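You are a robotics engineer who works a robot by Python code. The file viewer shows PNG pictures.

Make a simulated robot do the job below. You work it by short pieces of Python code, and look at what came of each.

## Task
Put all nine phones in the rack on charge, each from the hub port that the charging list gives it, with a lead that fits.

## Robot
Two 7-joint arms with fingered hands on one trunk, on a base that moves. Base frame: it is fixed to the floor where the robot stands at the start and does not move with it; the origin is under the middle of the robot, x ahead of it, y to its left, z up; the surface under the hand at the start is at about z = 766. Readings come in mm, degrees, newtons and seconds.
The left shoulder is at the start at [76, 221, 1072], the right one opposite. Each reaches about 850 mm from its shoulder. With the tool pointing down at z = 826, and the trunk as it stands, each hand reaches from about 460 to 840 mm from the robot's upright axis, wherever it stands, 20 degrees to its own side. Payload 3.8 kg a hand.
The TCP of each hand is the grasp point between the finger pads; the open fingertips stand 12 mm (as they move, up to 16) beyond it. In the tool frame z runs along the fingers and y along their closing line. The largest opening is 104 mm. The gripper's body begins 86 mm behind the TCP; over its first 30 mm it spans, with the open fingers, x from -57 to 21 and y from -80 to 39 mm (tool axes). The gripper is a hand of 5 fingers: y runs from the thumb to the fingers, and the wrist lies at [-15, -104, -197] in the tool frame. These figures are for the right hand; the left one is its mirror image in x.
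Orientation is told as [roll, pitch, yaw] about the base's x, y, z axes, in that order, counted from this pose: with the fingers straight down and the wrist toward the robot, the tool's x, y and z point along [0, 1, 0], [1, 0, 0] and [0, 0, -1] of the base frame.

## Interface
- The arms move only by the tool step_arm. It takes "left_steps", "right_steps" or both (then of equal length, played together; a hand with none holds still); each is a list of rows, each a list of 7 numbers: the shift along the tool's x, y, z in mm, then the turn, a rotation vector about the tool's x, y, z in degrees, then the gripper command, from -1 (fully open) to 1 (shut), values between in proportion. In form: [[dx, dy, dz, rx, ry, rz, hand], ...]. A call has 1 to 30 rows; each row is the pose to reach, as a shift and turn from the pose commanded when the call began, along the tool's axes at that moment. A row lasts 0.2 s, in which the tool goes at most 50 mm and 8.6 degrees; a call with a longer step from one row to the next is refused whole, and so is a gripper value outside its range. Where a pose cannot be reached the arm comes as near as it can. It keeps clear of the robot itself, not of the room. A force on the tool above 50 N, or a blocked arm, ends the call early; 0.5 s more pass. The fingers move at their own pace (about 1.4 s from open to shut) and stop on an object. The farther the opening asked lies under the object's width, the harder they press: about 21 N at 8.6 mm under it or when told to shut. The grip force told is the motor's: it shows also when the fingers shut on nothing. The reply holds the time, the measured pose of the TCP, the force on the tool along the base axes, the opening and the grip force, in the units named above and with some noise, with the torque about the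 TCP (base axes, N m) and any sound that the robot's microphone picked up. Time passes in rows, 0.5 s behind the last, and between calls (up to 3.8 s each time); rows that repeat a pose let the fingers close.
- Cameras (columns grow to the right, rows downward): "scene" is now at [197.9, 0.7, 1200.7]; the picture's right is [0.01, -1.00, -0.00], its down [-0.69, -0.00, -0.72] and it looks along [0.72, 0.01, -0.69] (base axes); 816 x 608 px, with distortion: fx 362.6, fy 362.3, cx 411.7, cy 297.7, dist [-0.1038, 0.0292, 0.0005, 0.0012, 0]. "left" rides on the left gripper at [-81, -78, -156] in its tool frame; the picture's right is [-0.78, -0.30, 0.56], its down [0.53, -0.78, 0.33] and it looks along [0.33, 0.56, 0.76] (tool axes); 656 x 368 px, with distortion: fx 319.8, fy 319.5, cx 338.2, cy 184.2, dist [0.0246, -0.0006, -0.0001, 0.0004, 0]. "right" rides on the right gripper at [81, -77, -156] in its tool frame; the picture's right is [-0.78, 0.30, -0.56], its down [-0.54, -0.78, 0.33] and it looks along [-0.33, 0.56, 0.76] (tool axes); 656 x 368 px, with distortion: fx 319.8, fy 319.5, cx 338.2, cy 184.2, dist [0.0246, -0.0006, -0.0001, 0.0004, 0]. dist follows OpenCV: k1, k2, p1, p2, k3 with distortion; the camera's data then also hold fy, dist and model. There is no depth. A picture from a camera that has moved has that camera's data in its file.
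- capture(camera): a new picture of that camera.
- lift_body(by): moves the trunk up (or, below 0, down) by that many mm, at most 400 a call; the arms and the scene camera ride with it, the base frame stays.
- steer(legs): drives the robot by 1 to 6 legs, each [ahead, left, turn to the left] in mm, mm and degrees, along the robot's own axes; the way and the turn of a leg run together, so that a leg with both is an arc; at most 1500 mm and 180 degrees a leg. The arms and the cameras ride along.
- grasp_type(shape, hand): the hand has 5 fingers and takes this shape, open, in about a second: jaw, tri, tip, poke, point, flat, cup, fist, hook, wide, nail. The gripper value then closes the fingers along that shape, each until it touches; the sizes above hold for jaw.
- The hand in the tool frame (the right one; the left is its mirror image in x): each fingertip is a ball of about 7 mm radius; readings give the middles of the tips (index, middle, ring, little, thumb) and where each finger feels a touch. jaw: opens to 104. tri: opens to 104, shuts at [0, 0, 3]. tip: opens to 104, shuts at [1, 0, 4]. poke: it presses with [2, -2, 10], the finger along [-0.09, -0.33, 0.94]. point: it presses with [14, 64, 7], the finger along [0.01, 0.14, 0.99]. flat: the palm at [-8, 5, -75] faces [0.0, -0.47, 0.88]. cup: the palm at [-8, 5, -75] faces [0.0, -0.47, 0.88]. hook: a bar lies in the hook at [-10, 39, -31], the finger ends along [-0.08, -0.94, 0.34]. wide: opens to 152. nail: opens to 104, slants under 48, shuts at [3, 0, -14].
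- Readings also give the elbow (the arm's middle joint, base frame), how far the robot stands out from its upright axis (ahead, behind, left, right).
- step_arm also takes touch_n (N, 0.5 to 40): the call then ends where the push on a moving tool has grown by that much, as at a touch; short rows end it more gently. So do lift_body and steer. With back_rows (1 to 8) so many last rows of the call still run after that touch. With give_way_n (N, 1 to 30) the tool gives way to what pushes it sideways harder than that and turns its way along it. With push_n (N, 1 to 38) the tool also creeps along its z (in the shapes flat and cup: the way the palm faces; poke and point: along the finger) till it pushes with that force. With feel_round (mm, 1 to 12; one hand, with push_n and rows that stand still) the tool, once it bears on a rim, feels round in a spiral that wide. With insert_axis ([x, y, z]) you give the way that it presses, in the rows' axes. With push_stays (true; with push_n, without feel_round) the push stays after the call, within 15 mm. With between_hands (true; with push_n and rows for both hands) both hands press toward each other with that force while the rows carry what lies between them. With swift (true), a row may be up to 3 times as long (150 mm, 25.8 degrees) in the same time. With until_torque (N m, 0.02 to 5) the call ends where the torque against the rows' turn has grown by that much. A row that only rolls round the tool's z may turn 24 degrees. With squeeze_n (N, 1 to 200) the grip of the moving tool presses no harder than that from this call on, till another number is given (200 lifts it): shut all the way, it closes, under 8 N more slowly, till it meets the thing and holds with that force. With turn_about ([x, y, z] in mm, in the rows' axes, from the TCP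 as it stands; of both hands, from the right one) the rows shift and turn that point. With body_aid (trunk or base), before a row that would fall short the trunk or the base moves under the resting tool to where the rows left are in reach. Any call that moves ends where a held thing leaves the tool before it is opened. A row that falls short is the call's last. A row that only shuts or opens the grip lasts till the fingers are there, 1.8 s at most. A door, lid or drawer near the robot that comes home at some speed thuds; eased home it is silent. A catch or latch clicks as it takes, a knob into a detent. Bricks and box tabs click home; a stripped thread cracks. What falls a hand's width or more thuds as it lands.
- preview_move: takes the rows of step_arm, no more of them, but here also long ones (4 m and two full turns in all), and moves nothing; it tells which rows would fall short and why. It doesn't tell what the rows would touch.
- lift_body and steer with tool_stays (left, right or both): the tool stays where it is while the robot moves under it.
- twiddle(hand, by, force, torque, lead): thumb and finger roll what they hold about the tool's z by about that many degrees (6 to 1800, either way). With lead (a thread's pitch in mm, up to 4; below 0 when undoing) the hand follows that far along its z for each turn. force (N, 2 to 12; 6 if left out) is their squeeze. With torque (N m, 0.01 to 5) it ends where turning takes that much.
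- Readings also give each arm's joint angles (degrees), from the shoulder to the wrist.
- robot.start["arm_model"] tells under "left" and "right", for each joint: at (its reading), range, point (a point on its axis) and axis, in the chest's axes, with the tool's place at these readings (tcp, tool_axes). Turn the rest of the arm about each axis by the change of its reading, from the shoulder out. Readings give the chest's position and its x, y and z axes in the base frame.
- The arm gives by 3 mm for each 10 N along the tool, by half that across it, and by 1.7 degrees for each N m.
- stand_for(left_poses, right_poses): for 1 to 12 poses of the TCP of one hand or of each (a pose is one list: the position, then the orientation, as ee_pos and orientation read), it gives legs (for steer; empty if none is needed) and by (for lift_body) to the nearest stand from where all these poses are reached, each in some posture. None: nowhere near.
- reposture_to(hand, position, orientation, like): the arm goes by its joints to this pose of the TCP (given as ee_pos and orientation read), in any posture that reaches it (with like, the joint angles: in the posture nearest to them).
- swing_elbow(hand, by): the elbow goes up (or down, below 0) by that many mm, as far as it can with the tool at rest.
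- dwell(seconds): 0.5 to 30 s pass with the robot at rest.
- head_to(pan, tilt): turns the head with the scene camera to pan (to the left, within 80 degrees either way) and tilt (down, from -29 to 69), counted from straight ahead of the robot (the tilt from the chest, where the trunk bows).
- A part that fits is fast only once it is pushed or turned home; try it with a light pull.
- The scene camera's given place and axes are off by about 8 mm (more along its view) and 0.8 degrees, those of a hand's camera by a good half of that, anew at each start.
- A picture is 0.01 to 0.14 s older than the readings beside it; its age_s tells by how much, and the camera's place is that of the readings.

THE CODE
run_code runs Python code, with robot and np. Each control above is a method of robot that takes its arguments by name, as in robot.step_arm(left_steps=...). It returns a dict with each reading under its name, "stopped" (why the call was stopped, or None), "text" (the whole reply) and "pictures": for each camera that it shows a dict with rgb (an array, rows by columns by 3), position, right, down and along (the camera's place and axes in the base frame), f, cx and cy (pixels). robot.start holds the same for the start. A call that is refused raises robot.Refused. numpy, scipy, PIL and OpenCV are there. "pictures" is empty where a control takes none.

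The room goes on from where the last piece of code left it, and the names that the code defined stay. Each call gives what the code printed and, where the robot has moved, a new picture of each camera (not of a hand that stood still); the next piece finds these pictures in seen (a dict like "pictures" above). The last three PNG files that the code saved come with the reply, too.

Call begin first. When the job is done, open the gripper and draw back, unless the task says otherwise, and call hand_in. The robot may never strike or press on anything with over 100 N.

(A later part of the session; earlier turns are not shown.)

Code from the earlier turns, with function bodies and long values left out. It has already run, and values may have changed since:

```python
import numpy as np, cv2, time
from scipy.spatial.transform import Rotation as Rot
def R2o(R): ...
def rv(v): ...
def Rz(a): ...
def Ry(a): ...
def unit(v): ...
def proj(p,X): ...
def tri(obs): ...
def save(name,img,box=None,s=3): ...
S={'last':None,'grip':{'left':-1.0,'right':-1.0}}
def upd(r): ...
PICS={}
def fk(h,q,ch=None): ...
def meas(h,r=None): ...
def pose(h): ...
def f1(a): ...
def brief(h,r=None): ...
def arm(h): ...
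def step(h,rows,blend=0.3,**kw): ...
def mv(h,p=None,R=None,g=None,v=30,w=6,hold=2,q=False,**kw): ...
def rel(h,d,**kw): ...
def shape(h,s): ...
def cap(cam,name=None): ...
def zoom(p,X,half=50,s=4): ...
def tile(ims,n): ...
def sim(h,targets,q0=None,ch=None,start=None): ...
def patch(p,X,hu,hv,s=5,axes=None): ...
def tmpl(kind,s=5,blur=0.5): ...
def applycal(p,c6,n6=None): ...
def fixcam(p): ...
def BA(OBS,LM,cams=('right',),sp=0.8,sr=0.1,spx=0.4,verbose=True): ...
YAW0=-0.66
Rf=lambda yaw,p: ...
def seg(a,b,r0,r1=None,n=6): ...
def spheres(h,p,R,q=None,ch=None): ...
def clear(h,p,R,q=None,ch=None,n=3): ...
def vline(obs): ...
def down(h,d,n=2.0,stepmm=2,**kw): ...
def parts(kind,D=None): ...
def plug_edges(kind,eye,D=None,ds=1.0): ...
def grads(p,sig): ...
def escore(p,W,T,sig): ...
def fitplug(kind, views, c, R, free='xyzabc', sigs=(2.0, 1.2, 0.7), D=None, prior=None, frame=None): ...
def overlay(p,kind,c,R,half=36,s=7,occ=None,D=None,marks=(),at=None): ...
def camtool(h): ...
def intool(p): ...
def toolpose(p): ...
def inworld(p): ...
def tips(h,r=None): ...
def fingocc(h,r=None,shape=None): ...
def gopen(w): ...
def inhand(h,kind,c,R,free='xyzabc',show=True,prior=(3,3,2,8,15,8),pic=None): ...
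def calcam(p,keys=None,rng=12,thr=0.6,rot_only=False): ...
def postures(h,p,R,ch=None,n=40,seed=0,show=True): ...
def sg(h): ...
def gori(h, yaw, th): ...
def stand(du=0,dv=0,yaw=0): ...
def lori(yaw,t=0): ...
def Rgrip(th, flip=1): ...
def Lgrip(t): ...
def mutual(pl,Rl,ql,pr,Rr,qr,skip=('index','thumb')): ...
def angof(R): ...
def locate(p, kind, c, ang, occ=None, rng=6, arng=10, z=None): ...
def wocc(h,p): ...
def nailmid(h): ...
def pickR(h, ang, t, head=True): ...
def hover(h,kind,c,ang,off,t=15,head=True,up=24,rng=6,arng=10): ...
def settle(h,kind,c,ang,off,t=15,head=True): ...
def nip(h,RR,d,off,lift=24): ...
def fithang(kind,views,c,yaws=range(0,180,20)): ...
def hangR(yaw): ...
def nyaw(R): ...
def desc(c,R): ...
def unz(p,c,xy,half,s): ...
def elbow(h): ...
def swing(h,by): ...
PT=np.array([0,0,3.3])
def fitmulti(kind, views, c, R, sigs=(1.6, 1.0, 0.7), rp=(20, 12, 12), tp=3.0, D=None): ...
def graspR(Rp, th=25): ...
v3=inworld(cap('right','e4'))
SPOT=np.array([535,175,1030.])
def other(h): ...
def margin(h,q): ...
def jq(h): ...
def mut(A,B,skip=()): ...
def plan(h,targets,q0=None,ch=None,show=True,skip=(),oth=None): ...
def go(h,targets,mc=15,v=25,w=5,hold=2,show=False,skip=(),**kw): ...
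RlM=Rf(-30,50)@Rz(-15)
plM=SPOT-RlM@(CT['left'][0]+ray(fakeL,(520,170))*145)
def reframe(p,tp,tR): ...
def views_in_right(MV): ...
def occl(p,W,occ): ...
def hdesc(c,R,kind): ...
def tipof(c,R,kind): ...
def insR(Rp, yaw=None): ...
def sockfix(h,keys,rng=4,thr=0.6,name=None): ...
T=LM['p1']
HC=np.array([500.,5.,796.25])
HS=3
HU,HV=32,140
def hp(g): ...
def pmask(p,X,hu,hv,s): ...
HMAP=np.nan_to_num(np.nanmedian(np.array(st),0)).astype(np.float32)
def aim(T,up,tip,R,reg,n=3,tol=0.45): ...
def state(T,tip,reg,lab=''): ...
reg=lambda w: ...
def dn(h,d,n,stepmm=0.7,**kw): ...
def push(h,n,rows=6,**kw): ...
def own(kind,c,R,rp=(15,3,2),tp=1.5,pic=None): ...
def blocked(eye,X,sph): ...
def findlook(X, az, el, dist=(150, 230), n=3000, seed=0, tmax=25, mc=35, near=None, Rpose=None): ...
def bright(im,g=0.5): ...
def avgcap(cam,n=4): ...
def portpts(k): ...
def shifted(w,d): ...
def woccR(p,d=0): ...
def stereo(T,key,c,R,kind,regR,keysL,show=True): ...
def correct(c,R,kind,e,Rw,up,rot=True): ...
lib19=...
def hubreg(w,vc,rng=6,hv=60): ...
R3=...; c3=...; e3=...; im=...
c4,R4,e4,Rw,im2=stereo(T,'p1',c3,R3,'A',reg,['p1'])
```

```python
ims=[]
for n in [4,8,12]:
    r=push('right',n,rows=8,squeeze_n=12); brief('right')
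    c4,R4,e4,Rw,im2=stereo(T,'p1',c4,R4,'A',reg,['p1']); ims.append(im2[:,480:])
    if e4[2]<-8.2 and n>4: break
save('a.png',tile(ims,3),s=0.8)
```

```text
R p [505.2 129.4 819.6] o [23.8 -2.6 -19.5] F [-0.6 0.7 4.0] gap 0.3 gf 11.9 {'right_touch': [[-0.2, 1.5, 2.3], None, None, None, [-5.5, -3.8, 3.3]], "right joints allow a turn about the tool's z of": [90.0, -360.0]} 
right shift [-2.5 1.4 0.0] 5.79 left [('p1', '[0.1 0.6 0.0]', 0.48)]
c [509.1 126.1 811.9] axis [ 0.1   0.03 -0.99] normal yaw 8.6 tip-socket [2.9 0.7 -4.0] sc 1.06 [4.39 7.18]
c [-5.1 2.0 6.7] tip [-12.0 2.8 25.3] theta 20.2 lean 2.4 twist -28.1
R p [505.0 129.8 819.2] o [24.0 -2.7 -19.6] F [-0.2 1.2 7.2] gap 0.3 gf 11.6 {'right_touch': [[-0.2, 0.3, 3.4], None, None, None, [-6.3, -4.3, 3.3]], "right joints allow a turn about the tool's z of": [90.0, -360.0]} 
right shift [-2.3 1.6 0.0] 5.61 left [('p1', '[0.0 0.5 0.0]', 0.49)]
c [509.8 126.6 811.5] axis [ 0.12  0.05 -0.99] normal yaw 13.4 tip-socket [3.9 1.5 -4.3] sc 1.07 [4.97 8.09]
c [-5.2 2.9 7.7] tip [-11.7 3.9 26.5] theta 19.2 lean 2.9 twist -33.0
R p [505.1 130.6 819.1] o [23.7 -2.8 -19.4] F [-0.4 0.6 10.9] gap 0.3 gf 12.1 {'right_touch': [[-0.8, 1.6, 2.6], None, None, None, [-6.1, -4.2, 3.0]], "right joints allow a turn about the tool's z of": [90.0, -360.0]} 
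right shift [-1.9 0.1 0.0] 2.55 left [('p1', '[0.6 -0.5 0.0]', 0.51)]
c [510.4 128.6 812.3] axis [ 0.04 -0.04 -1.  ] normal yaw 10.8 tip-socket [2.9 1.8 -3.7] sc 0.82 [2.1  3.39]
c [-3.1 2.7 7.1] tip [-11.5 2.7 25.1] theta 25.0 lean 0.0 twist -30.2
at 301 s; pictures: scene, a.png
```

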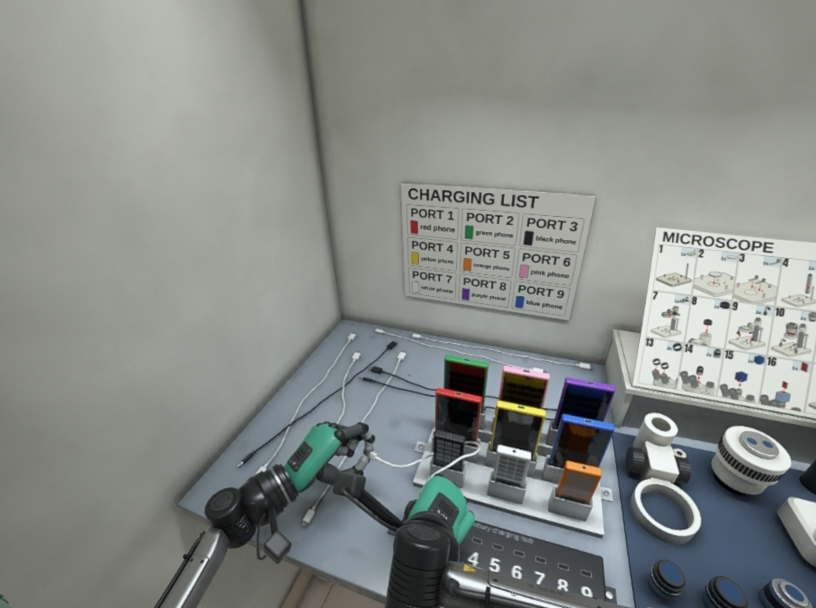

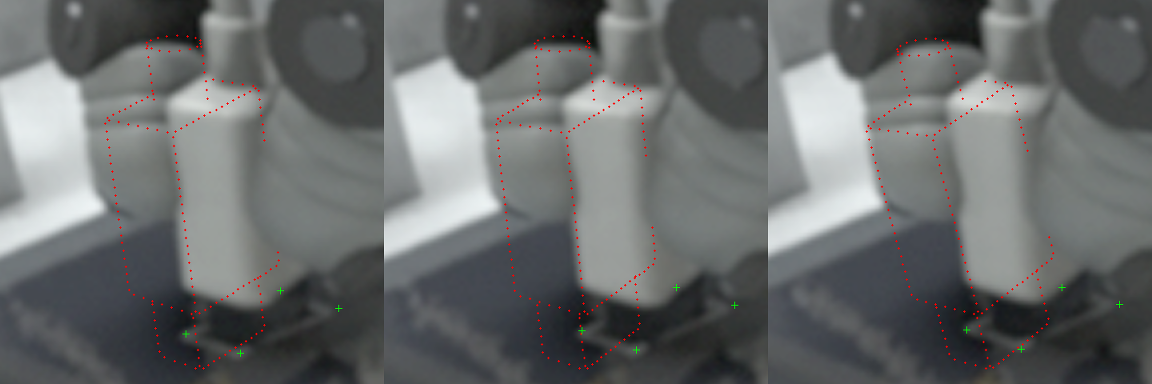

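```python
step('right',[[0,0,0,0,0,0,1]]*2,squeeze_n=7)
rel('right',[0,0,8],v=2); rel('right',[0,0,30],v=8)
c1,R1,im=own('A',[-4.5,-0.3,5.8],R4,rp=(25,4,4))
l=avgcap('left'); wl=inworld(l); wl['rgb']=bright(wl['rgb'],0.6); tp,tR=meas('right')
im2=zoom(wl,tp+tR@c1,48,5); im3=zoom(wl,T,24,10)
w3=PICS['w3']; im4=zoom(w3,(212,295),24,10)
save('a.png',tile([im,im2,im3,im4],4),s=0.9)
```

```text
R p [504.4 128.8 820.2] o [23.3 -2.6 -19.5] F [0.4 1.8 -0.1] gap 0.3 gf 7.4 {'right_touch': [[-0.7, 2.0, 4.7], None, None, None, [-5.2, -4.4, 3.8]], "right joints allow a turn about the tool's z of": [90.0, -360.0]} 
   err 7.0 mm 0.4 deg
R p [504.8 128.4 849.9] o [23.2 -2.7 -19.4] F [-0.2 0.0 0.1] gap 0.3 gf 6.9 {'right_touch': [[-0.7, 2.3, 3.8], None, None, None, [-4.3, -3.7, 2.2]], "right joints allow a turn about the tool's z of": [80.0, -360.0]} 
c [-6.3 -0.4 4.9] tip [-14.3 0.1 23.1] theta 23.7 lean 1.5 twist -25.7 sc 1.35 tips [0.7 6.1 5.0] [-6.2 -9.3 3.4] gf 6.9
at 304 s; pictures: scene, right, a.png
```

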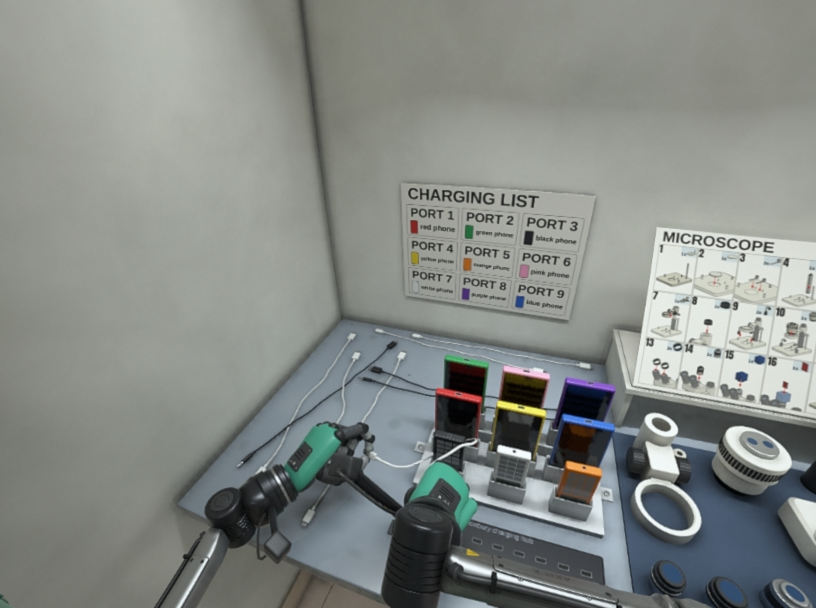

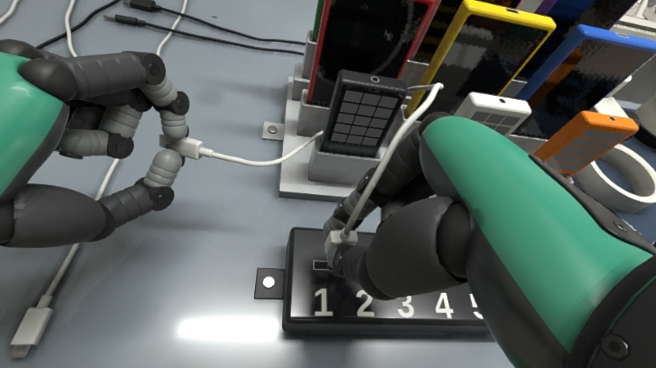

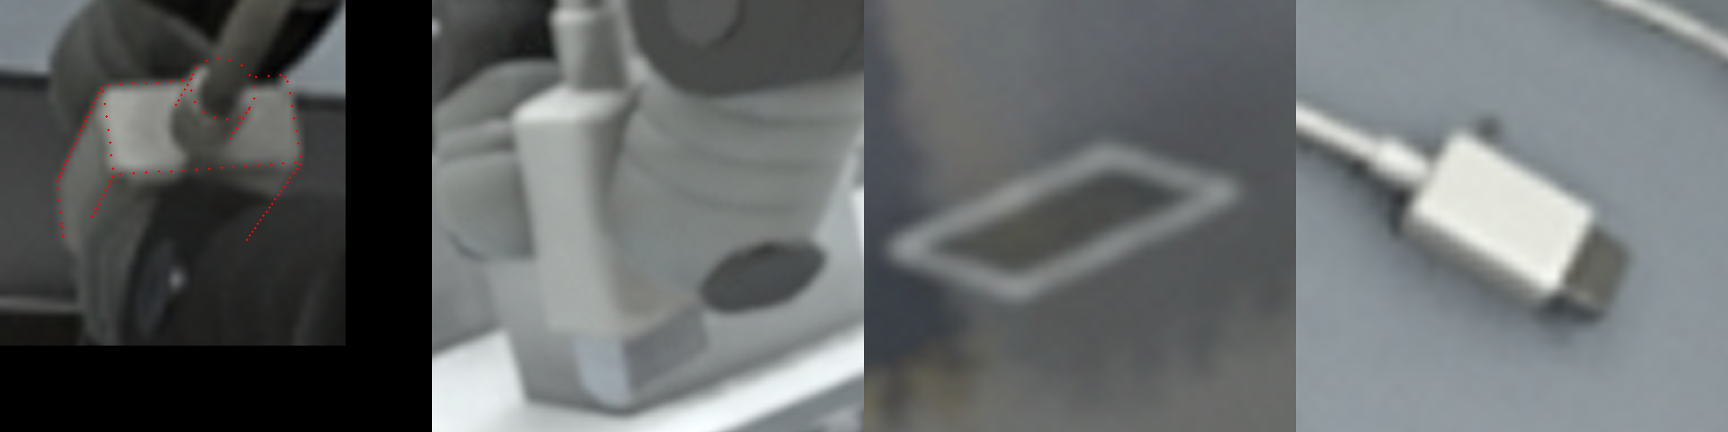

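```python
HANG=(np.array([615,335,1290.]),Rf(0,72))
go('left',[([590,290,930],Rf(-25,50)@Rz(-10)),([630,330,1080],Rf(-15,50))],v=15,w=4,show=True)
go('right',[([520,150,900],gori('right',-5,-25))],v=15,show=True)
go('left',[([625,345,1180],Rf(0,60))],v=15,w=4,show=True)
go('right',[([580,240,900],gori('right',-10,-25)),([630,282,890],gori('right',-15,-25))],v=15,show=True)
go('left',[(HANG[0]+[0,0,-8],HANG[1])],v=10,w=4,show=True)
```

```text
[590.0 290.0 930.0] q [-19  28  15 117  92 -21 -52] e0/0 el [ 61 369 959] cam-o.cam:61 wrist-table:67 fore-table:77 
[630.0 330.0 1080.0] q [ -5  39  23 124  62 -34 -13] e0/0 el [128 415 981] elbow-wallL:37 cam-o.cam:55 upper-wallL:75 
[520.0 150.0 900.0] q [ 63  14 -84 108  19 -79 105] e0/0 el [ 382 -265 1049] index-black:46 curl-black:59 index-rack:64 
[625.0 345.0 1180.0] q [  8  27  23 134  31 -44   5] e0/0 el [176 365 949] elbow-wallL:47 cam-o.cam:79 wrist-wallL:84 
[580.0 240.0 900.0] q [ 66  -7 -82  78  20 -74 104] e0/0 el [ 387 -158 1065] curl-black:46 index-black:49 palm-red:53 
[630.0 282.0 890.0] q [ 74 -21 -90  51  29 -64 108] e1/1 el [ 381  -89 1109] palm-red:47 curl-red:53 cam-o.thumb:57 
[615.0 335.0 1282.0] q [ 19  28  22 135  28 -44   8] e0/0 el [225 367 962] thumb-o.cam:73 elbow-wallL:85 cam-o.wrist:88
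at 319 s; pictures: scene, right, left
```

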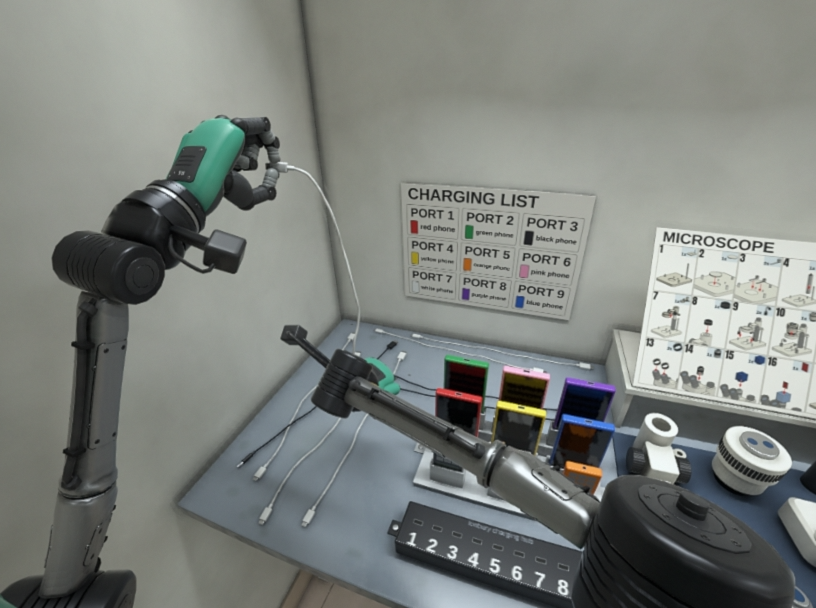

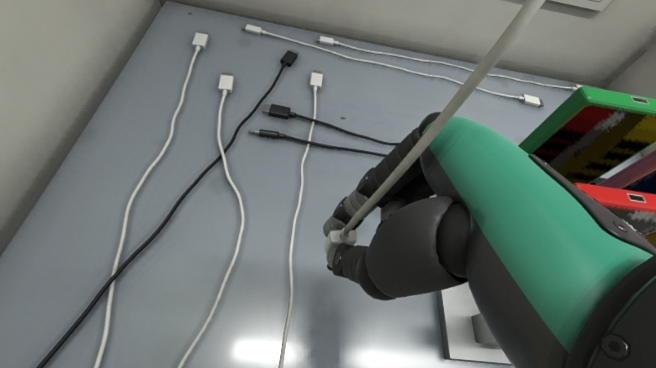

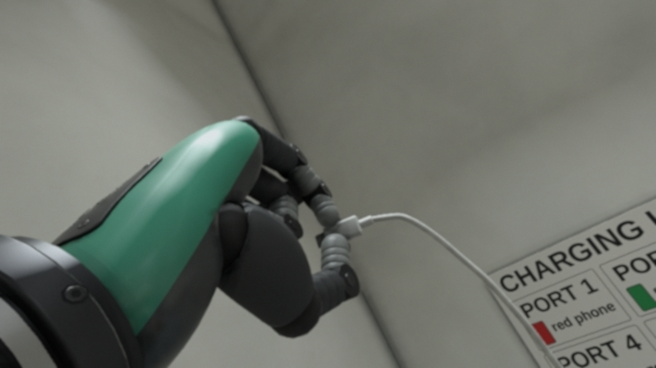

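```python
mv('right',g=0.3,hold=4,q=True,squeeze_n=200)
go('right',([585,235,915],gori('right',-5,-25)),v=12)
shape('right','tri'); mv('right',g=0.3,hold=3,q=True); print(S['last']['right_fingertips'])
go('right',([550,215,880],gori('right',10,-25)),v=15); upd(robot.dwell(seconds=4)); v1=inworld(cap('right'))
go('right',([618,235,895],gori('right',-10,-25)),v=15,hold=4); v2=inworld(cap('right'))
cA=np.array([630,286,868.])
save('a.png',tile([zoom(v1,cA,50,4),zoom(v2,cA,50,4)],2),s=1)
```

```text
[[9.1, 25.3, 3.8], [-8.5, 24.9, 3.7], [-25.4, -6.5, -54.6], [-36.0, -7.4, -62.5], [-0.1, -26.2, 3.0]]
at 335 s; pictures: scene, right, a.png
```

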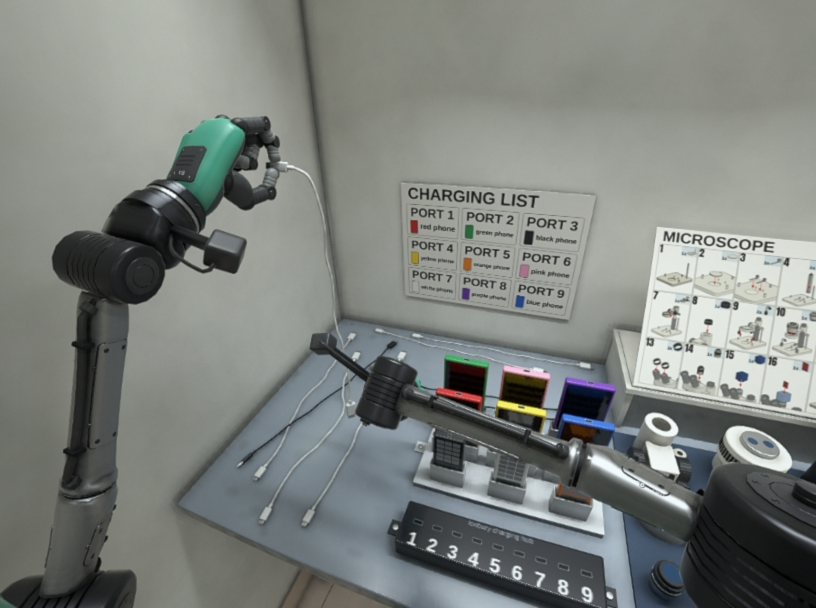

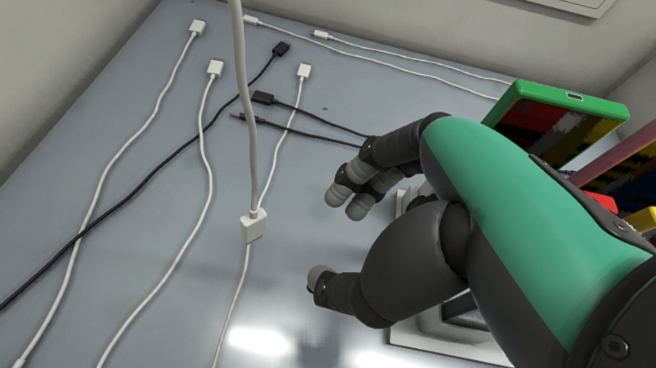

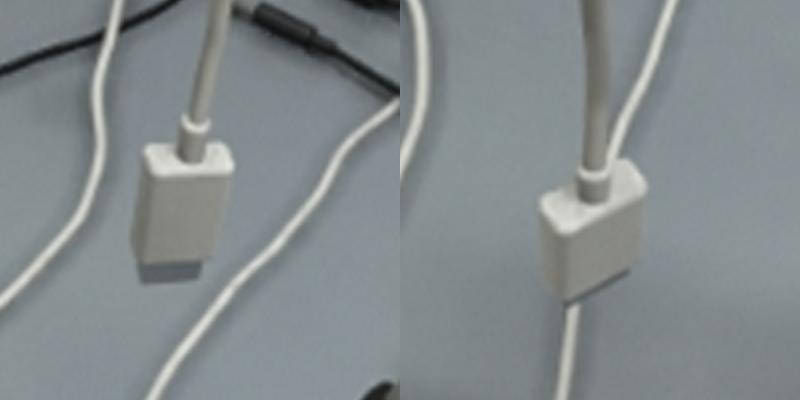

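```python
lib20 = r'''
def Rgrip(th,flip=1):
    a=np.array([-np.sin(np.radians(th)),0,np.cos(np.radians(th))]); n=np.array([0,flip,0.]); return np.c_[a,np.cross(n,a),n]
def graspR(Rp,th=25,Rc=None):
    Rc=pose('right')[1] if Rc is None else Rc; L=[Rp@Rgrip(th,f).T for f in(1,-1)]
    return min(L,key=lambda R:Rot.from_matrix(Rc.T@R).magnitude())
def fingocc(h,r=None,shape=None):
    r=r or S['last']; a=np.array(r[h+'_fingertips'],float); i,t=a[0],a[4]; sh=r[h+'_shape']
    if sh=='nail': di,dt=np.array([0,18,-9.]),np.array([-1,-22,1.])
    else: di,dt=np.array([0,12,-16.]),np.array([0,-13,-16.])
    L=[seg(i,i+di,7.3,8,4),seg(t,t+dt,7.3,9,4),seg(t+dt,[0,-46,-45],9.5,13,5),seg([0,-46,-45],[0,-35,-85],14,21,5)]
    if sh=='tri': L.append(seg(a[1],a[1]+di,7.3,8,4))
    return np.vstack(L)
def hangfit(kind,vs,X):
    out=[]
    for y in ([0] if kind=='B' else range(0,180,15)):
        R=hangR(y); sc=0
        for p,occ in vs: sc+=fitplug(kind,[(p,occ)],X,R,free='xyz',sigs=(1.6,),prior=(1.5,1.5,1.5,9,9,9))[2]
        out.append((sc,y))
    out.sort(reverse=True)
    return max([fitmulti(kind,vs,X,hangR(y),rp=(20,10,10)) for s,y in out[:2]],key=lambda o:o[2])
def own(kind,c,R,rp=(15,3,2),tp=1.5,pic=None):
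    p=pic or cap('right'); v=(intool(p),fingocc('right',p['rd']))
    X,R2,sc,cs,e=fitmulti(kind,[v],c,R,sigs=(1.2,0.7),rp=rp,tp=tp); a=np.array(p['rd']['right_fingertips'])
    print(hdesc(X,R2,kind),'sc %.2f'%sc,'tips',f1(a[0]),f1(a[1]),f1(a[4]),'gf',p['rd']['right_gripper_force'])
    return X,R2,overlay(v[0],kind,X,R2,24,8,v[1])
'''
open('lib20.py','w').write(lib20); exec(lib20)
X,e=tri([(v1,unz(v1,cA,(182,208),50,4)),(v2,unz(v2,cA,(194,235),50,4))]); print(X,e)
cA,RA,sc,cs,e=hangfit('A',[(v1,None),(v2,None)],X); print(desc(cA,RA),sc,e)
Rg=graspR(RA); print(R2o(Rg)); gp=cA-RA[:,0]*4
go('right',(gp-Rg@PT-Rg@[24,0,10],Rg),mc=8,v=10,hold=4,show=True)
v3=inworld(cap('right'))
cA,RA,sc,cs,e=fitmulti('A',[(v1,None),(v2,None),(v3,None)],cA,RA); print(desc(cA,RA),sc,e)
save('a.png',tile([overlay(v,'A',ci,RA,30,6) for v,ci in zip((v1,v2,v3),cs)],3),s=1)
```

```text
[620.7  284.46 874.76] [0.5057883730081135, 0.6145665783299048]
c [621.7 285.1 874.6] axis [-0.06  0.04 -1.  ] normal yaw 49.3 0.9954308919205613 [0.7527777491378438, 0.9145026240799765]
[29.16  0.6  49.27]
[642.8 267.1 878.5] q [ 78 -21 -90  21 116 -43 -15] e16/16 el [ 386  -88 1124] palm-red:19 curl-red:21 wrist-green:25 
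Traceback (most recent call last):
  File "code75", line 33, in <module>
    go('right',(gp-Rg@PT-Rg@[24,0,10],Rg),mc=8,v=10,hold=4,show=True)
    ~~^^^^^^^^^^^^^^^^^^^^^^^^^^^^^^^^^^^^^^^^^^^^^^^^^^^^^^^^^^^^^^^
RuntimeError: plan refused: reach False clearance 19
at 335 s; pictures: none, as the robot has not moved
```

```python
go('right',([560,210,890],gori('right',10,-25)),v=15)
go('left',([605,325,1288],Rf(-8,45)),v=10,w=3,show=True)
def twoviews(c):
    go('right',(c+[-65,-62,12],gori('right',12,-25)),v=15); upd(robot.dwell(seconds=4)); v1=inworld(cap('right'))
    go('right',(c+[-12,-42,30],gori('right',-5,-25)),v=15,hold=4,mc=10); v2=inworld(cap('right'))
    return v1,v2
def search(kind,v,c,rng=16,yaws=(0,45,90,135)):
    best=(-1,)
    d=unit(c-v['position']); a=unit(np.cross(d,v['down'])); b=np.cross(d,a)
    for y in ((0,) if kind=='B' else yaws):
        R=hangR(y); pts,tan,pid=plug_edges(kind,R.T@(v['position']-c),ds=1.5); W=pts@R.T; Tn=tan@R.T
        for i in np.arange(-rng,rng+.1,2):
            for j in np.arange(-rng,rng+.1,2):
                cc=c+a*i+b*j; s=escore(v,W+cc,Tn,1.5)/len(W)
                if s>best[0]: best=(s,cc)
    return proj(v,best[1])
cA=np.array([600,275,880.]); v1,v2=twoviews(cA)
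X,e=tri([(v,search('A',v,cA)) for v in(v1,v2)]); print(X,e)
cA,RA,sc,cs,e=hangfit('A',[(v1,None),(v2,None)],X); print(desc(cA,RA),sc,e)
save('a.png',tile([overlay(v,'A',ci,RA,40,5) for v,ci in zip((v1,v2),cs)],3),s=1)
```

```text
[605.0 325.0 1288.0] q [ 39  48  16 126  52 -76  15] e0/0 el [ 266  445 1061] elbow-wallL:7 upper-wallL:45 fore-wallL:48 
Traceback (most recent call last):
  File "code76", line 3, in <module>
    go('left',([605,325,1288],Rf(-8,45)),v=10,w=3,show=True)
    ~~^^^^^^^^^^^^^^^^^^^^^^^^^^^^^^^^^^^^^^^^^^^^^^^^^^^^^^
RuntimeError: plan refused: reach True clearance 7
at 340 s; pictures: scene, right
```

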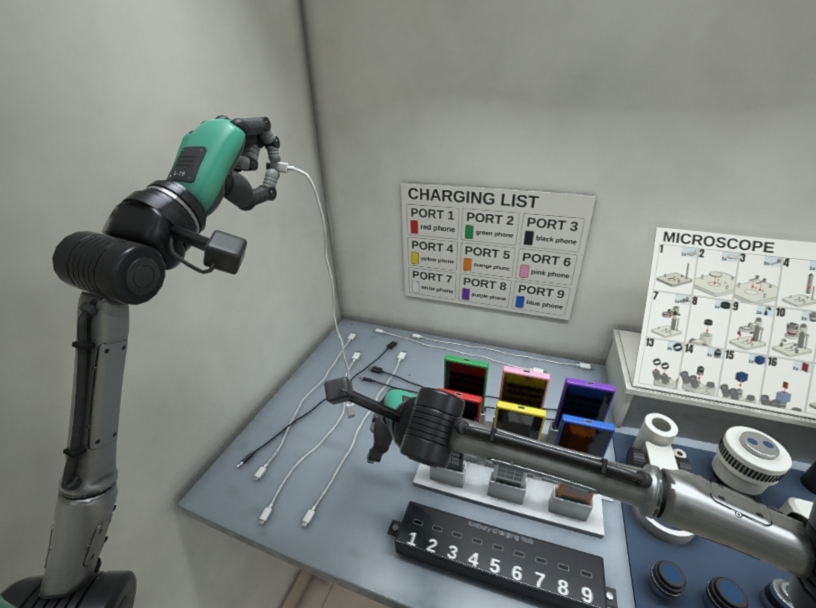

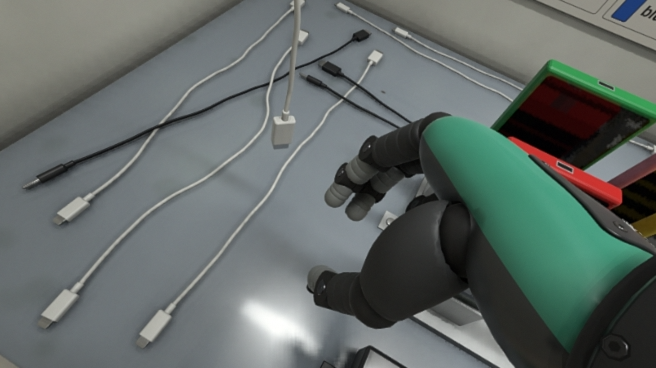

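```python
lib21 = r'''
def tuck(Vt=330):
    el=elbow('left')
    if el[1]<Vt+15: return
    pts=fk('left',jq('left'))[2]; sh,wr,e=pts[1],pts[5],pts[3]; ax=unit(wr-sh)
    C=[(sh+rv(ax*a)@(e-sh)) for a in np.arange(-60,61,2)]; C=[c for c in C if c[2]<e[2]]
    if not C: return
    c=min(C,key=lambda c:abs(c[1]-Vt)); dz=c[2]-e[2]
    if dz<-4: upd(robot.swing_elbow(hand='left',by=float(dz)))
def goL(targets,Vmax=400,Vt=330,**kw):
    if isinstance(targets,tuple): targets=[targets]
    for k,(p,R) in enumerate(targets):
        p=np.array(p,float)
        for it in range(6):
            p0,Rc=pose('left'); d=Rot.from_matrix(Rc.T@R).as_rotvec()
            mids=[(p0+(p-p0)*f,Rc@Rot.from_rotvec(d*f).as_matrix()) for f in(0.2,0.4,0.6,0.8,1)]
            n=0
            for o in sim('left',mids):
                if o[4]>Vmax: break
                n+=1
            if n==5: r=go('left',(p,R),**dict(kw,hold=kw.get('hold',2) if k==len(targets)-1 else 0)); break
            if n: go('left',mids[n-1],**dict(kw,hold=0))
            elif it>0 and elbow('left')[1]<Vt+15: go('left',mids[0],**dict(kw,hold=0))
            tuck(Vt)
        else: raise RuntimeError('left elbow cannot be kept in')
    return r
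def twoviews(c):
    go('right',(c+[-65,-62,12],gori('right',12,-25)),v=15); upd(robot.dwell(seconds=4)); v1=inworld(cap('right'))
    go('right',(c+[-12,-42,30],gori('right',-5,-25)),v=15,hold=4,mc=10); v2=inworld(cap('right'))
    return v1,v2
def search(kind,v,c,rng=16,yaws=(0,45,90,135)):
    best=(-1,)
    d=unit(c-v['position']); a=unit(np.cross(d,v['down'])); b=np.cross(d,a)
    for y in ((0,) if kind=='B' else yaws):
        R=hangR(y); pts,tan,pid=plug_edges(kind,R.T@(v['position']-c),ds=1.5); W=pts@R.T; Tn=tan@R.T
        for i in np.arange(-rng,rng+.1,2):
            for j in np.arange(-rng,rng+.1,2):
                cc=c+a*i+b*j; s=escore(v,W+cc,Tn,1.5)/len(W)
                if s>best[0]: best=(s,cc)
    return proj(v,best[1])
'''
open('lib21.py','w').write(lib21); exec(lib21)
goL(([608,325,1288],Rf(-5,45)),v=10,w=3); arm('left')
cA=np.array([605,275,880.]); v1,v2=twoviews(cA)
X,e=tri([(v,search('A',v,cA)) for v in(v1,v2)]); print(X,e)
cA,RA,sc,cs,e=hangfit('A',[(v1,None),(v2,None)],X); print(desc(cA,RA),sc,e)
save('a.png',tile([overlay(v,'A',ci,RA,40,5) for v,ci in zip((v1,v2),cs)],3),s=1)
```

```text
left q [46.2, 31.5, 16.6, 126.9, 39.2, -88.4, 5.9] elbow [318.3 382.4 1037.8] chest [97.3 0.4 1204.2]
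[605.84 276.44 878.1 ] [1.2503969375865902, 1.4158610038821036]
c [606.7 276.6 878.8] axis [-0.05  0.03 -1.  ] normal yaw 54.3 0.9818963375708626 [0.2294822929147696, 0.2595054864014543]
at 356 s; pictures: scene, right, left, a.png
```

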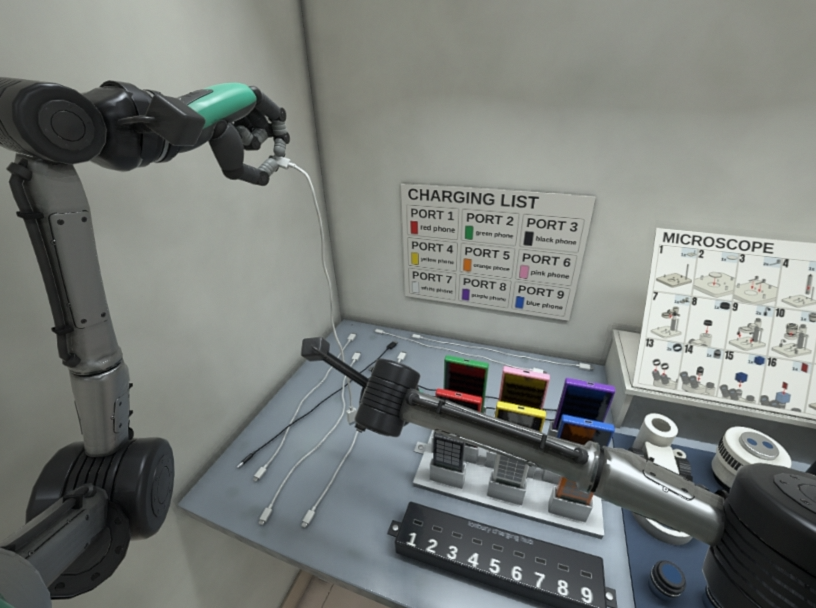

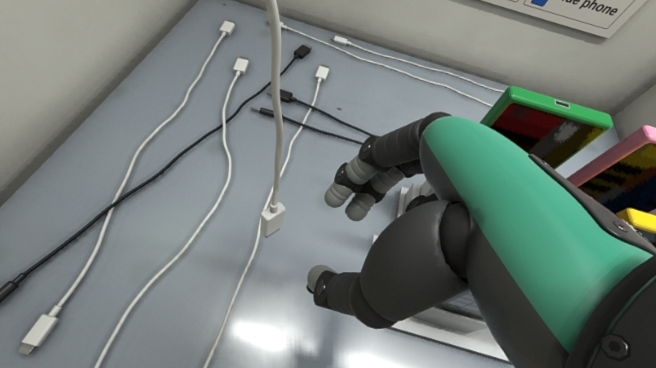

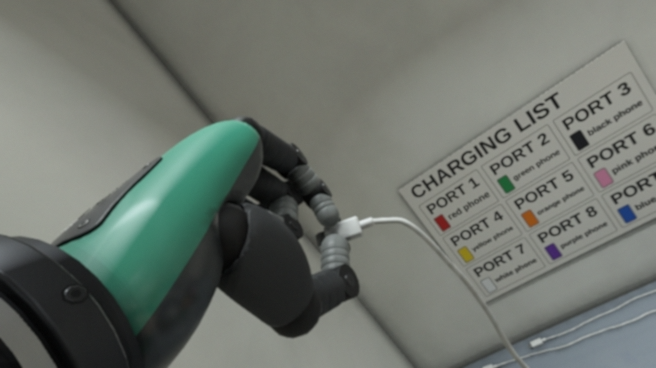

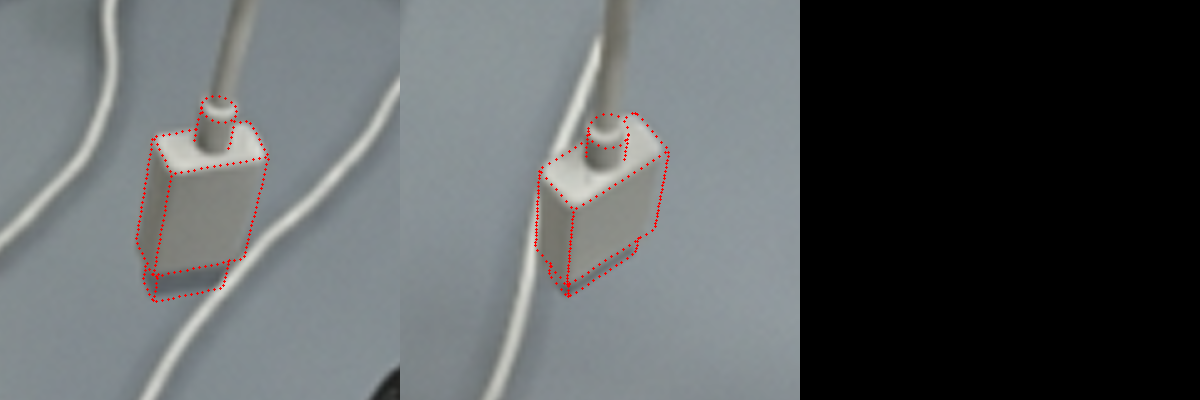

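```python
lib22 = r'''
def takehang(kind,cA,RA,vs,th=25,back=4,yr=(-25,32),sq=5):
    y=nyaw(RA); yc=float(np.clip(y,*yr)) if kind!='B' else 0.0
    Rg=gori('right',yc,-th); gp=cA-RA[:,0]*back
    go('right',(gp-Rg@PT-Rg@[28,0,10],Rg),mc=8,v=10,hold=4)
    v3=inworld(cap('right')); X,RA,sc,cs,e=fitmulti(kind,[(v,None) for v in list(vs)+[v3]],cA,RA); print(desc(X,RA),'%.2f'%sc,np.array(e))
    gp=cs[-1]-RA[:,0]*back+unit(X-v3['position'])*((X-cs[-1])@unit(X-v3['position']))
    go('right',(gp-Rg@PT,Rg),mc=8,v=6,hold=4)
    c=cap('right'); v4=inworld(c); tp,tR=toolpose(c)
    X4,R4,sc,_,_=fitmulti(kind,[(v4,wocc('right',c))],gp+RA[:,0]*back,RA); e=(X4-R4[:,0]*back)-(tp+tR@PT); print('off',f1(tR.T@e))
    if np.linalg.norm(e)>1.0: rel('right',e,q=True,v=5,hold=3)
    step('right',[[0,0,0,0,0,0,1]]*6,squeeze_n=sq); brief('right')
    Rh=Rgrip(th); return own(kind,PT+Rh[:,0]*back+[0,-0.3,0],Rh,rp=(15,6,5),tp=2.5)
'''
open('lib22.py','w').write(lib22); exec(lib22)
cH,RH,im=takehang('A',cA,RA,(v1,v2)); ims=[im]
for sq in [12,12]:
    step('right',[[0,0,0,0,0,0,1]]*12,squeeze_n=sq); cH,RH,im=own('A',cH,RH); ims.append(im)
print(S['last']['right_touch'])
save('a.png',tile(ims,3),s=1)
```

```text
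c [608.8 277.1 875.0] axis [-0.06  0.03 -1.  ] normal yaw 54.3 0.99 [1.48 1.02 2.44]
off [1.7 -0.1 1.0]
R p [609.4 276.0 880.8] o [24.8 0.1 32.1] F [-0.0 -0.2 -0.2] gap 4.0 gf 5.4 {'right_touch': [[6.6, 0.0, 3.3], [-5.8, 3.1, 3.5], None, None, [1.3, -6.3, 2.6]], "right joints allow a turn about the tool's z of": [40.0, -30.0]} 
c [-4.3 0.0 5.4] tip [-13.8 0.9 22.9] theta 28.5 lean 2.4 twist 10.8 sc 0.82 tips [9.4 4.2 3.9] [-9.5 8.3 2.2] [0.1 -12.9 3.1] gf 5.4
c [-6.0 -2.0 5.6] tip [-14.8 -1.7 23.4] theta 26.2 lean 0.9 twist 4.5 sc 1.16 tips [8.9 4.1 4.2] [-9.2 6.9 2.7] [0.0 -11.7 4.0] gf 8.7
c [-6.3 -2.0 5.5] tip [-14.9 -2.9 23.4] theta 25.9 lean -2.4 twist 0.3 sc 1.14 tips [9.2 4.3 4.2] [-8.8 7.4 4.8] [-0.3 -10.7 2.8] gf 9.0
[[6.0, 0.2, 2.9], [-9.2, 2.4, 3.3], None, None, [-0.1, -5.4, 3.7]]
at 369 s; pictures: scene, right, a.png
```

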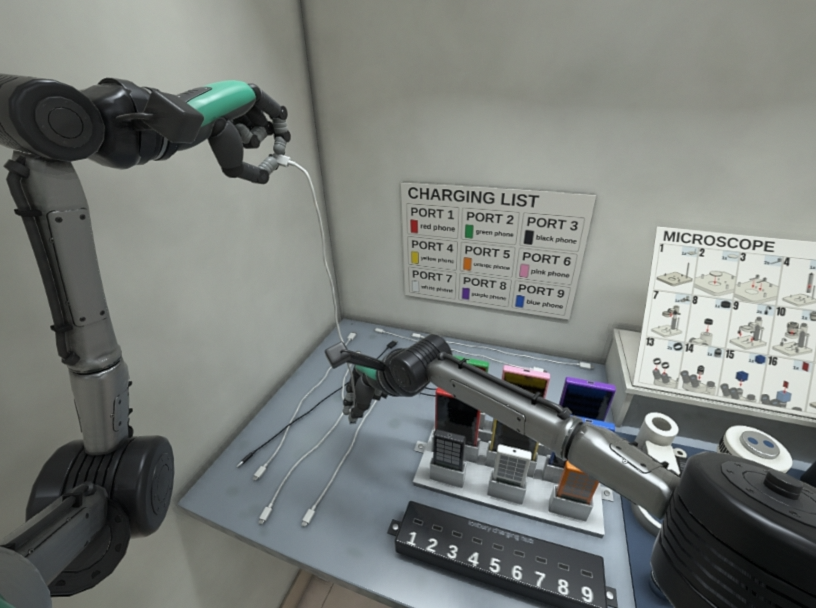

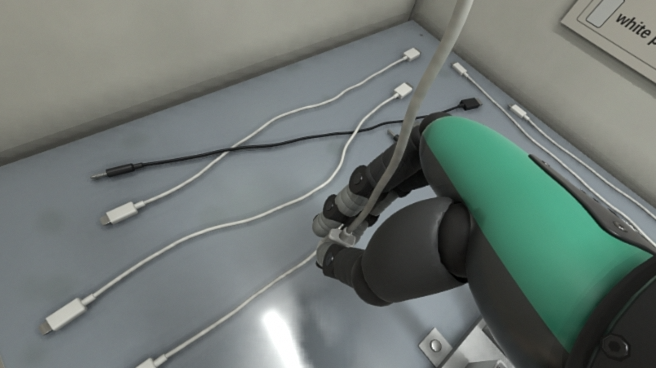

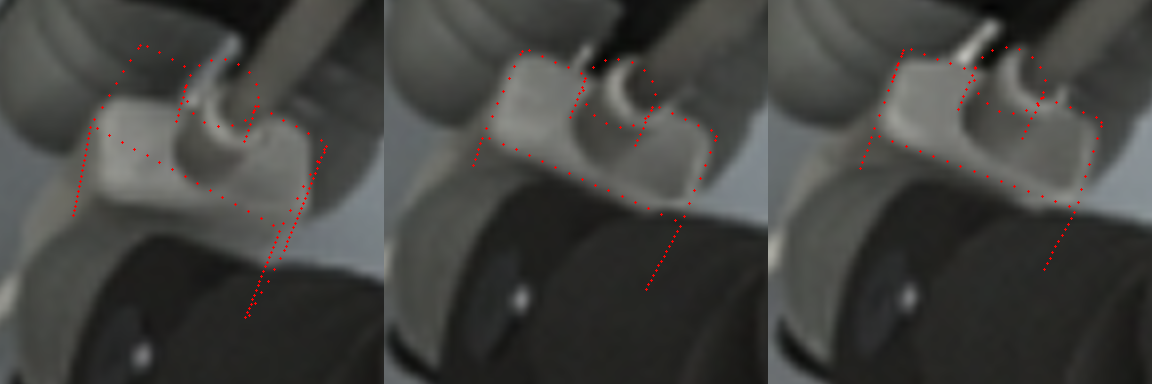

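```python
lib23 = r'''
def avgcap(cam,n=4):
    L=[cap(cam) for i in range(n)]; p=L[-1]; p['rgb']=np.mean([l['rgb'] for l in L],0).round().astype(np.uint8); return p
def bright(im,g=0.5): return (255*(im/max(60,np.percentile(im,99.5))).clip(0,1)**g).astype(np.uint8)
def measure(kind,c,R,yaws=(65,20,-15),th=25,spot=None):
    MV=[]; spot=SPOT if spot is None else spot
    for ry in yaws:
        go('right',(spot+[0,0,12],gori('right',ry,-th)),v=15,hold=3); l=avgcap('left',2); l['rgb']=bright(l['rgb'],0.7); MV.append((l,cap('right')))
    S['MV']=MV; return fitMV(kind,c,R,MV)
def fitMV(kind,c,R,MV,starts=((0,0),(-12,0),(0,3),(10,0))):
    vs=views_in_right(MV); ow=(intool(MV[-1][1]),fingocc('right',MV[-1][1]['rd']))
    best=max([fitmulti(kind,vs,np.array(c)+[dx,0,0],Ry(-dth)@R,sigs=(2.5,1.4),rp=(20,15,10),tp=3.5) for dth,dx in starts],key=lambda o:o[2])
    X,Rr,sc,cs,e=fitmulti(kind,vs+[ow],best[0],best[1],sigs=(1.5,1.0),rp=(20,15,10),tp=3)
    print(hdesc(X,Rr,kind),'sc %.2f'%sc,np.array(e),'own centre',f1(cs[-1]))
    ims=[overlay(v[0],kind,ci,Rr,56,3,v[1]) for v,ci in zip(vs,cs)]+[overlay(ow[0],kind,cs[-1],Rr,21,8,ow[1])]
    d=unit(cs[-1]-ow[0]['position']); c2=cs[-1]+d*((X-cs[-1])@d)
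    return c2,Rr,tile(ims,4)
'''
open('lib23.py','w').write(lib23); exec(lib23)
go('right',[([580,230,940],gori('right',20,-25)),(SPOT+[0,-35,12],gori('right',30,-25))],v=15)
goL([([625,345,1240],Rf(0,55)),([630,320,1080],Rf(-15,50)),(plM,RlM)],v=15,w=4)
cH,RH,im=measure('A',[-3,-1.5,6],Rgrip(22)); print(S['last']['right_touch'])
save('a.png',im,s=1)
```

```text
c [-6.3 2.0 6.2] tip [-8.8 -1.2 25.7] theta 7.4 lean -9.4 twist 23.4 sc 1.09 [5.93 3.8  3.   2.84] own centre [-6.0 0.5 6.9]
[None, [-6.6, 2.8, 3.1], None, None, [0.1, -2.7, 1.4]]
at 387 s; pictures: scene, right, left, a.png
```

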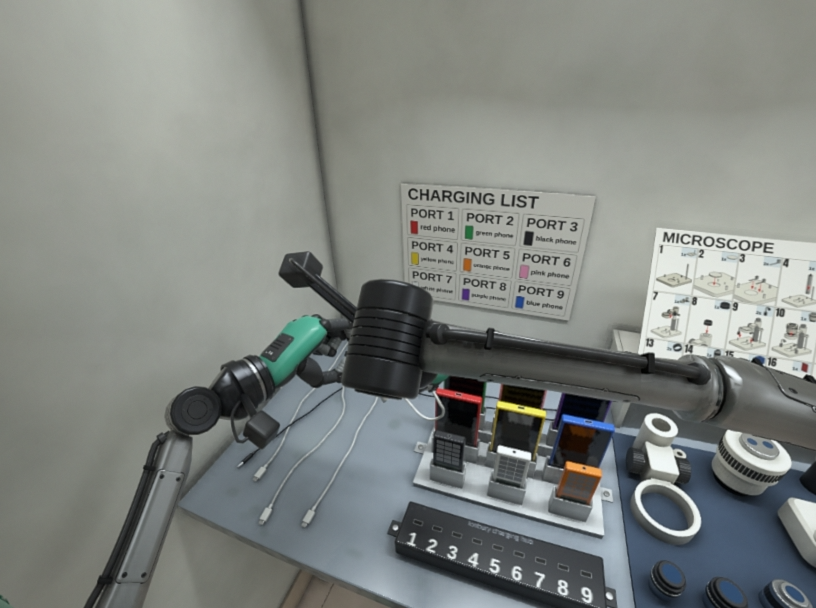

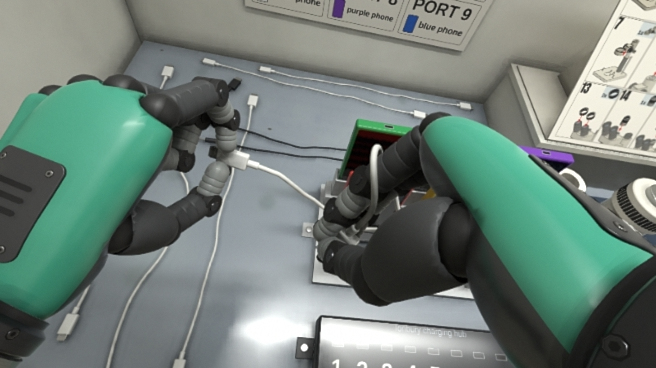

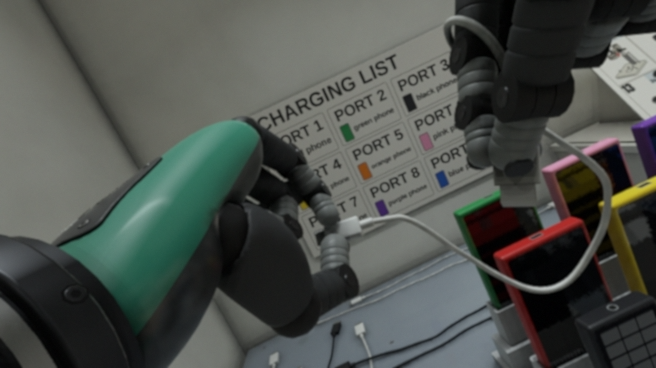

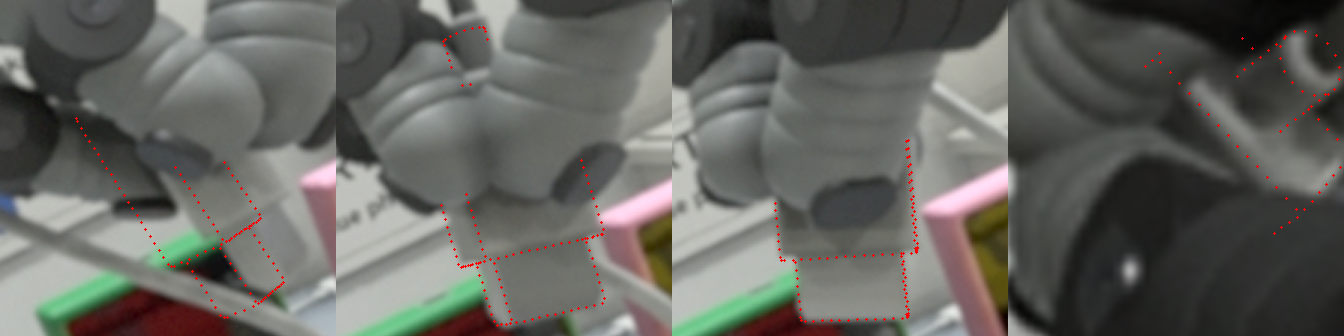

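```python
def rehang():
    go('right',(SPOT+[0,-35,12],gori('right',25,-25)),v=15)
    goL([([630,330,1080],Rf(-15,50)),([625,345,1200],Rf(0,55))],v=15,w=4)
    go('right',[([570,230,930],gori('right',10,-25)),([608,275,890],gori('right',0,-25))],v=15)
    goL(([610,325,1282],Rf(0,60)),v=10,w=4)
    mv('right',g=0.3,hold=4,q=True,squeeze_n=200)
    go('right',([570,225,915],gori('right',5,-25)),v=12)
rehang(); shape('right','tip'); mv('right',g=0.3,hold=3,q=True)
cA=np.array([612,275,875.]); v1,v2=twoviews(cA)
X,e=tri([(v,search('A',v,cA)) for v in(v1,v2)]); print(X,e)
cA,RA,sc,cs,e=hangfit('A',[(v1,None),(v2,None)],X); print(desc(cA,RA),sc,e)
ims=[overlay(v,'A',ci,RA,32,6) for v,ci in zip((v1,v2),cs)]
if max(e)<3 and sc>0.8:
    cH,RH,im=takehang('A',cA,RA,(v1,v2),th=20,back=3); ims.append(im)
    step('right',[[0,0,0,0,0,0,1]]*12,squeeze_n=8); cH,RH,im=own('A',cH,RH); ims.append(im)
save('a.png',tile(ims,4),s=1)
```

```text
[652.05 290.26 828.78] [2.5355693184621466, 2.8035485569623773]
c [650.9 287.1 834.8] axis [-0.03 -0.   -1.  ] normal yaw 75.5 0.8075996021357956 [1.0235041542878323, 1.132926544848566]
[667.3 261.0 840.7] q [ 74 -21 -90  26  83 -33  19] e10/10 el [ 381  -89 1109] wrist-red:13 palm-red:14 curl-red:25 
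Traceback (most recent call last):
  File "code80", line 15, in <module>
    cH,RH,im=takehang('A',cA,RA,(v1,v2),th=20,back=3); ims.append(im)
             ~~~~~~~~^^^^^^^^^^^^^^^^^^^^^^^^^^^^^^^^
RuntimeError: plan refused: reach False clearance 13
at 414 s; pictures: scene, right, left
```

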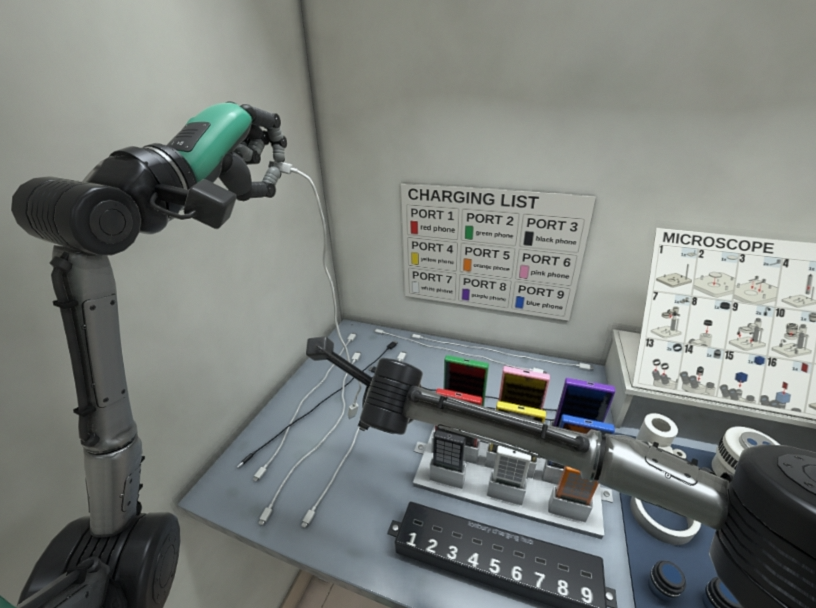

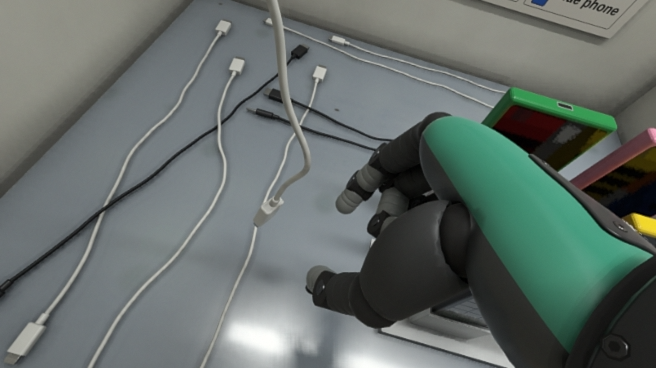

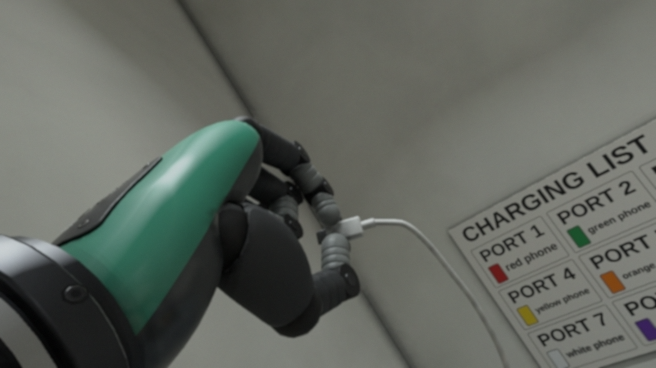

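```python
c0=np.array([612,275,875.])
save('a.png',tile([zoom(v1,c0,45,5),zoom(v2,c0,45,5)],2),s=1)
```

```text
at 414 s; pictures: a.png
```

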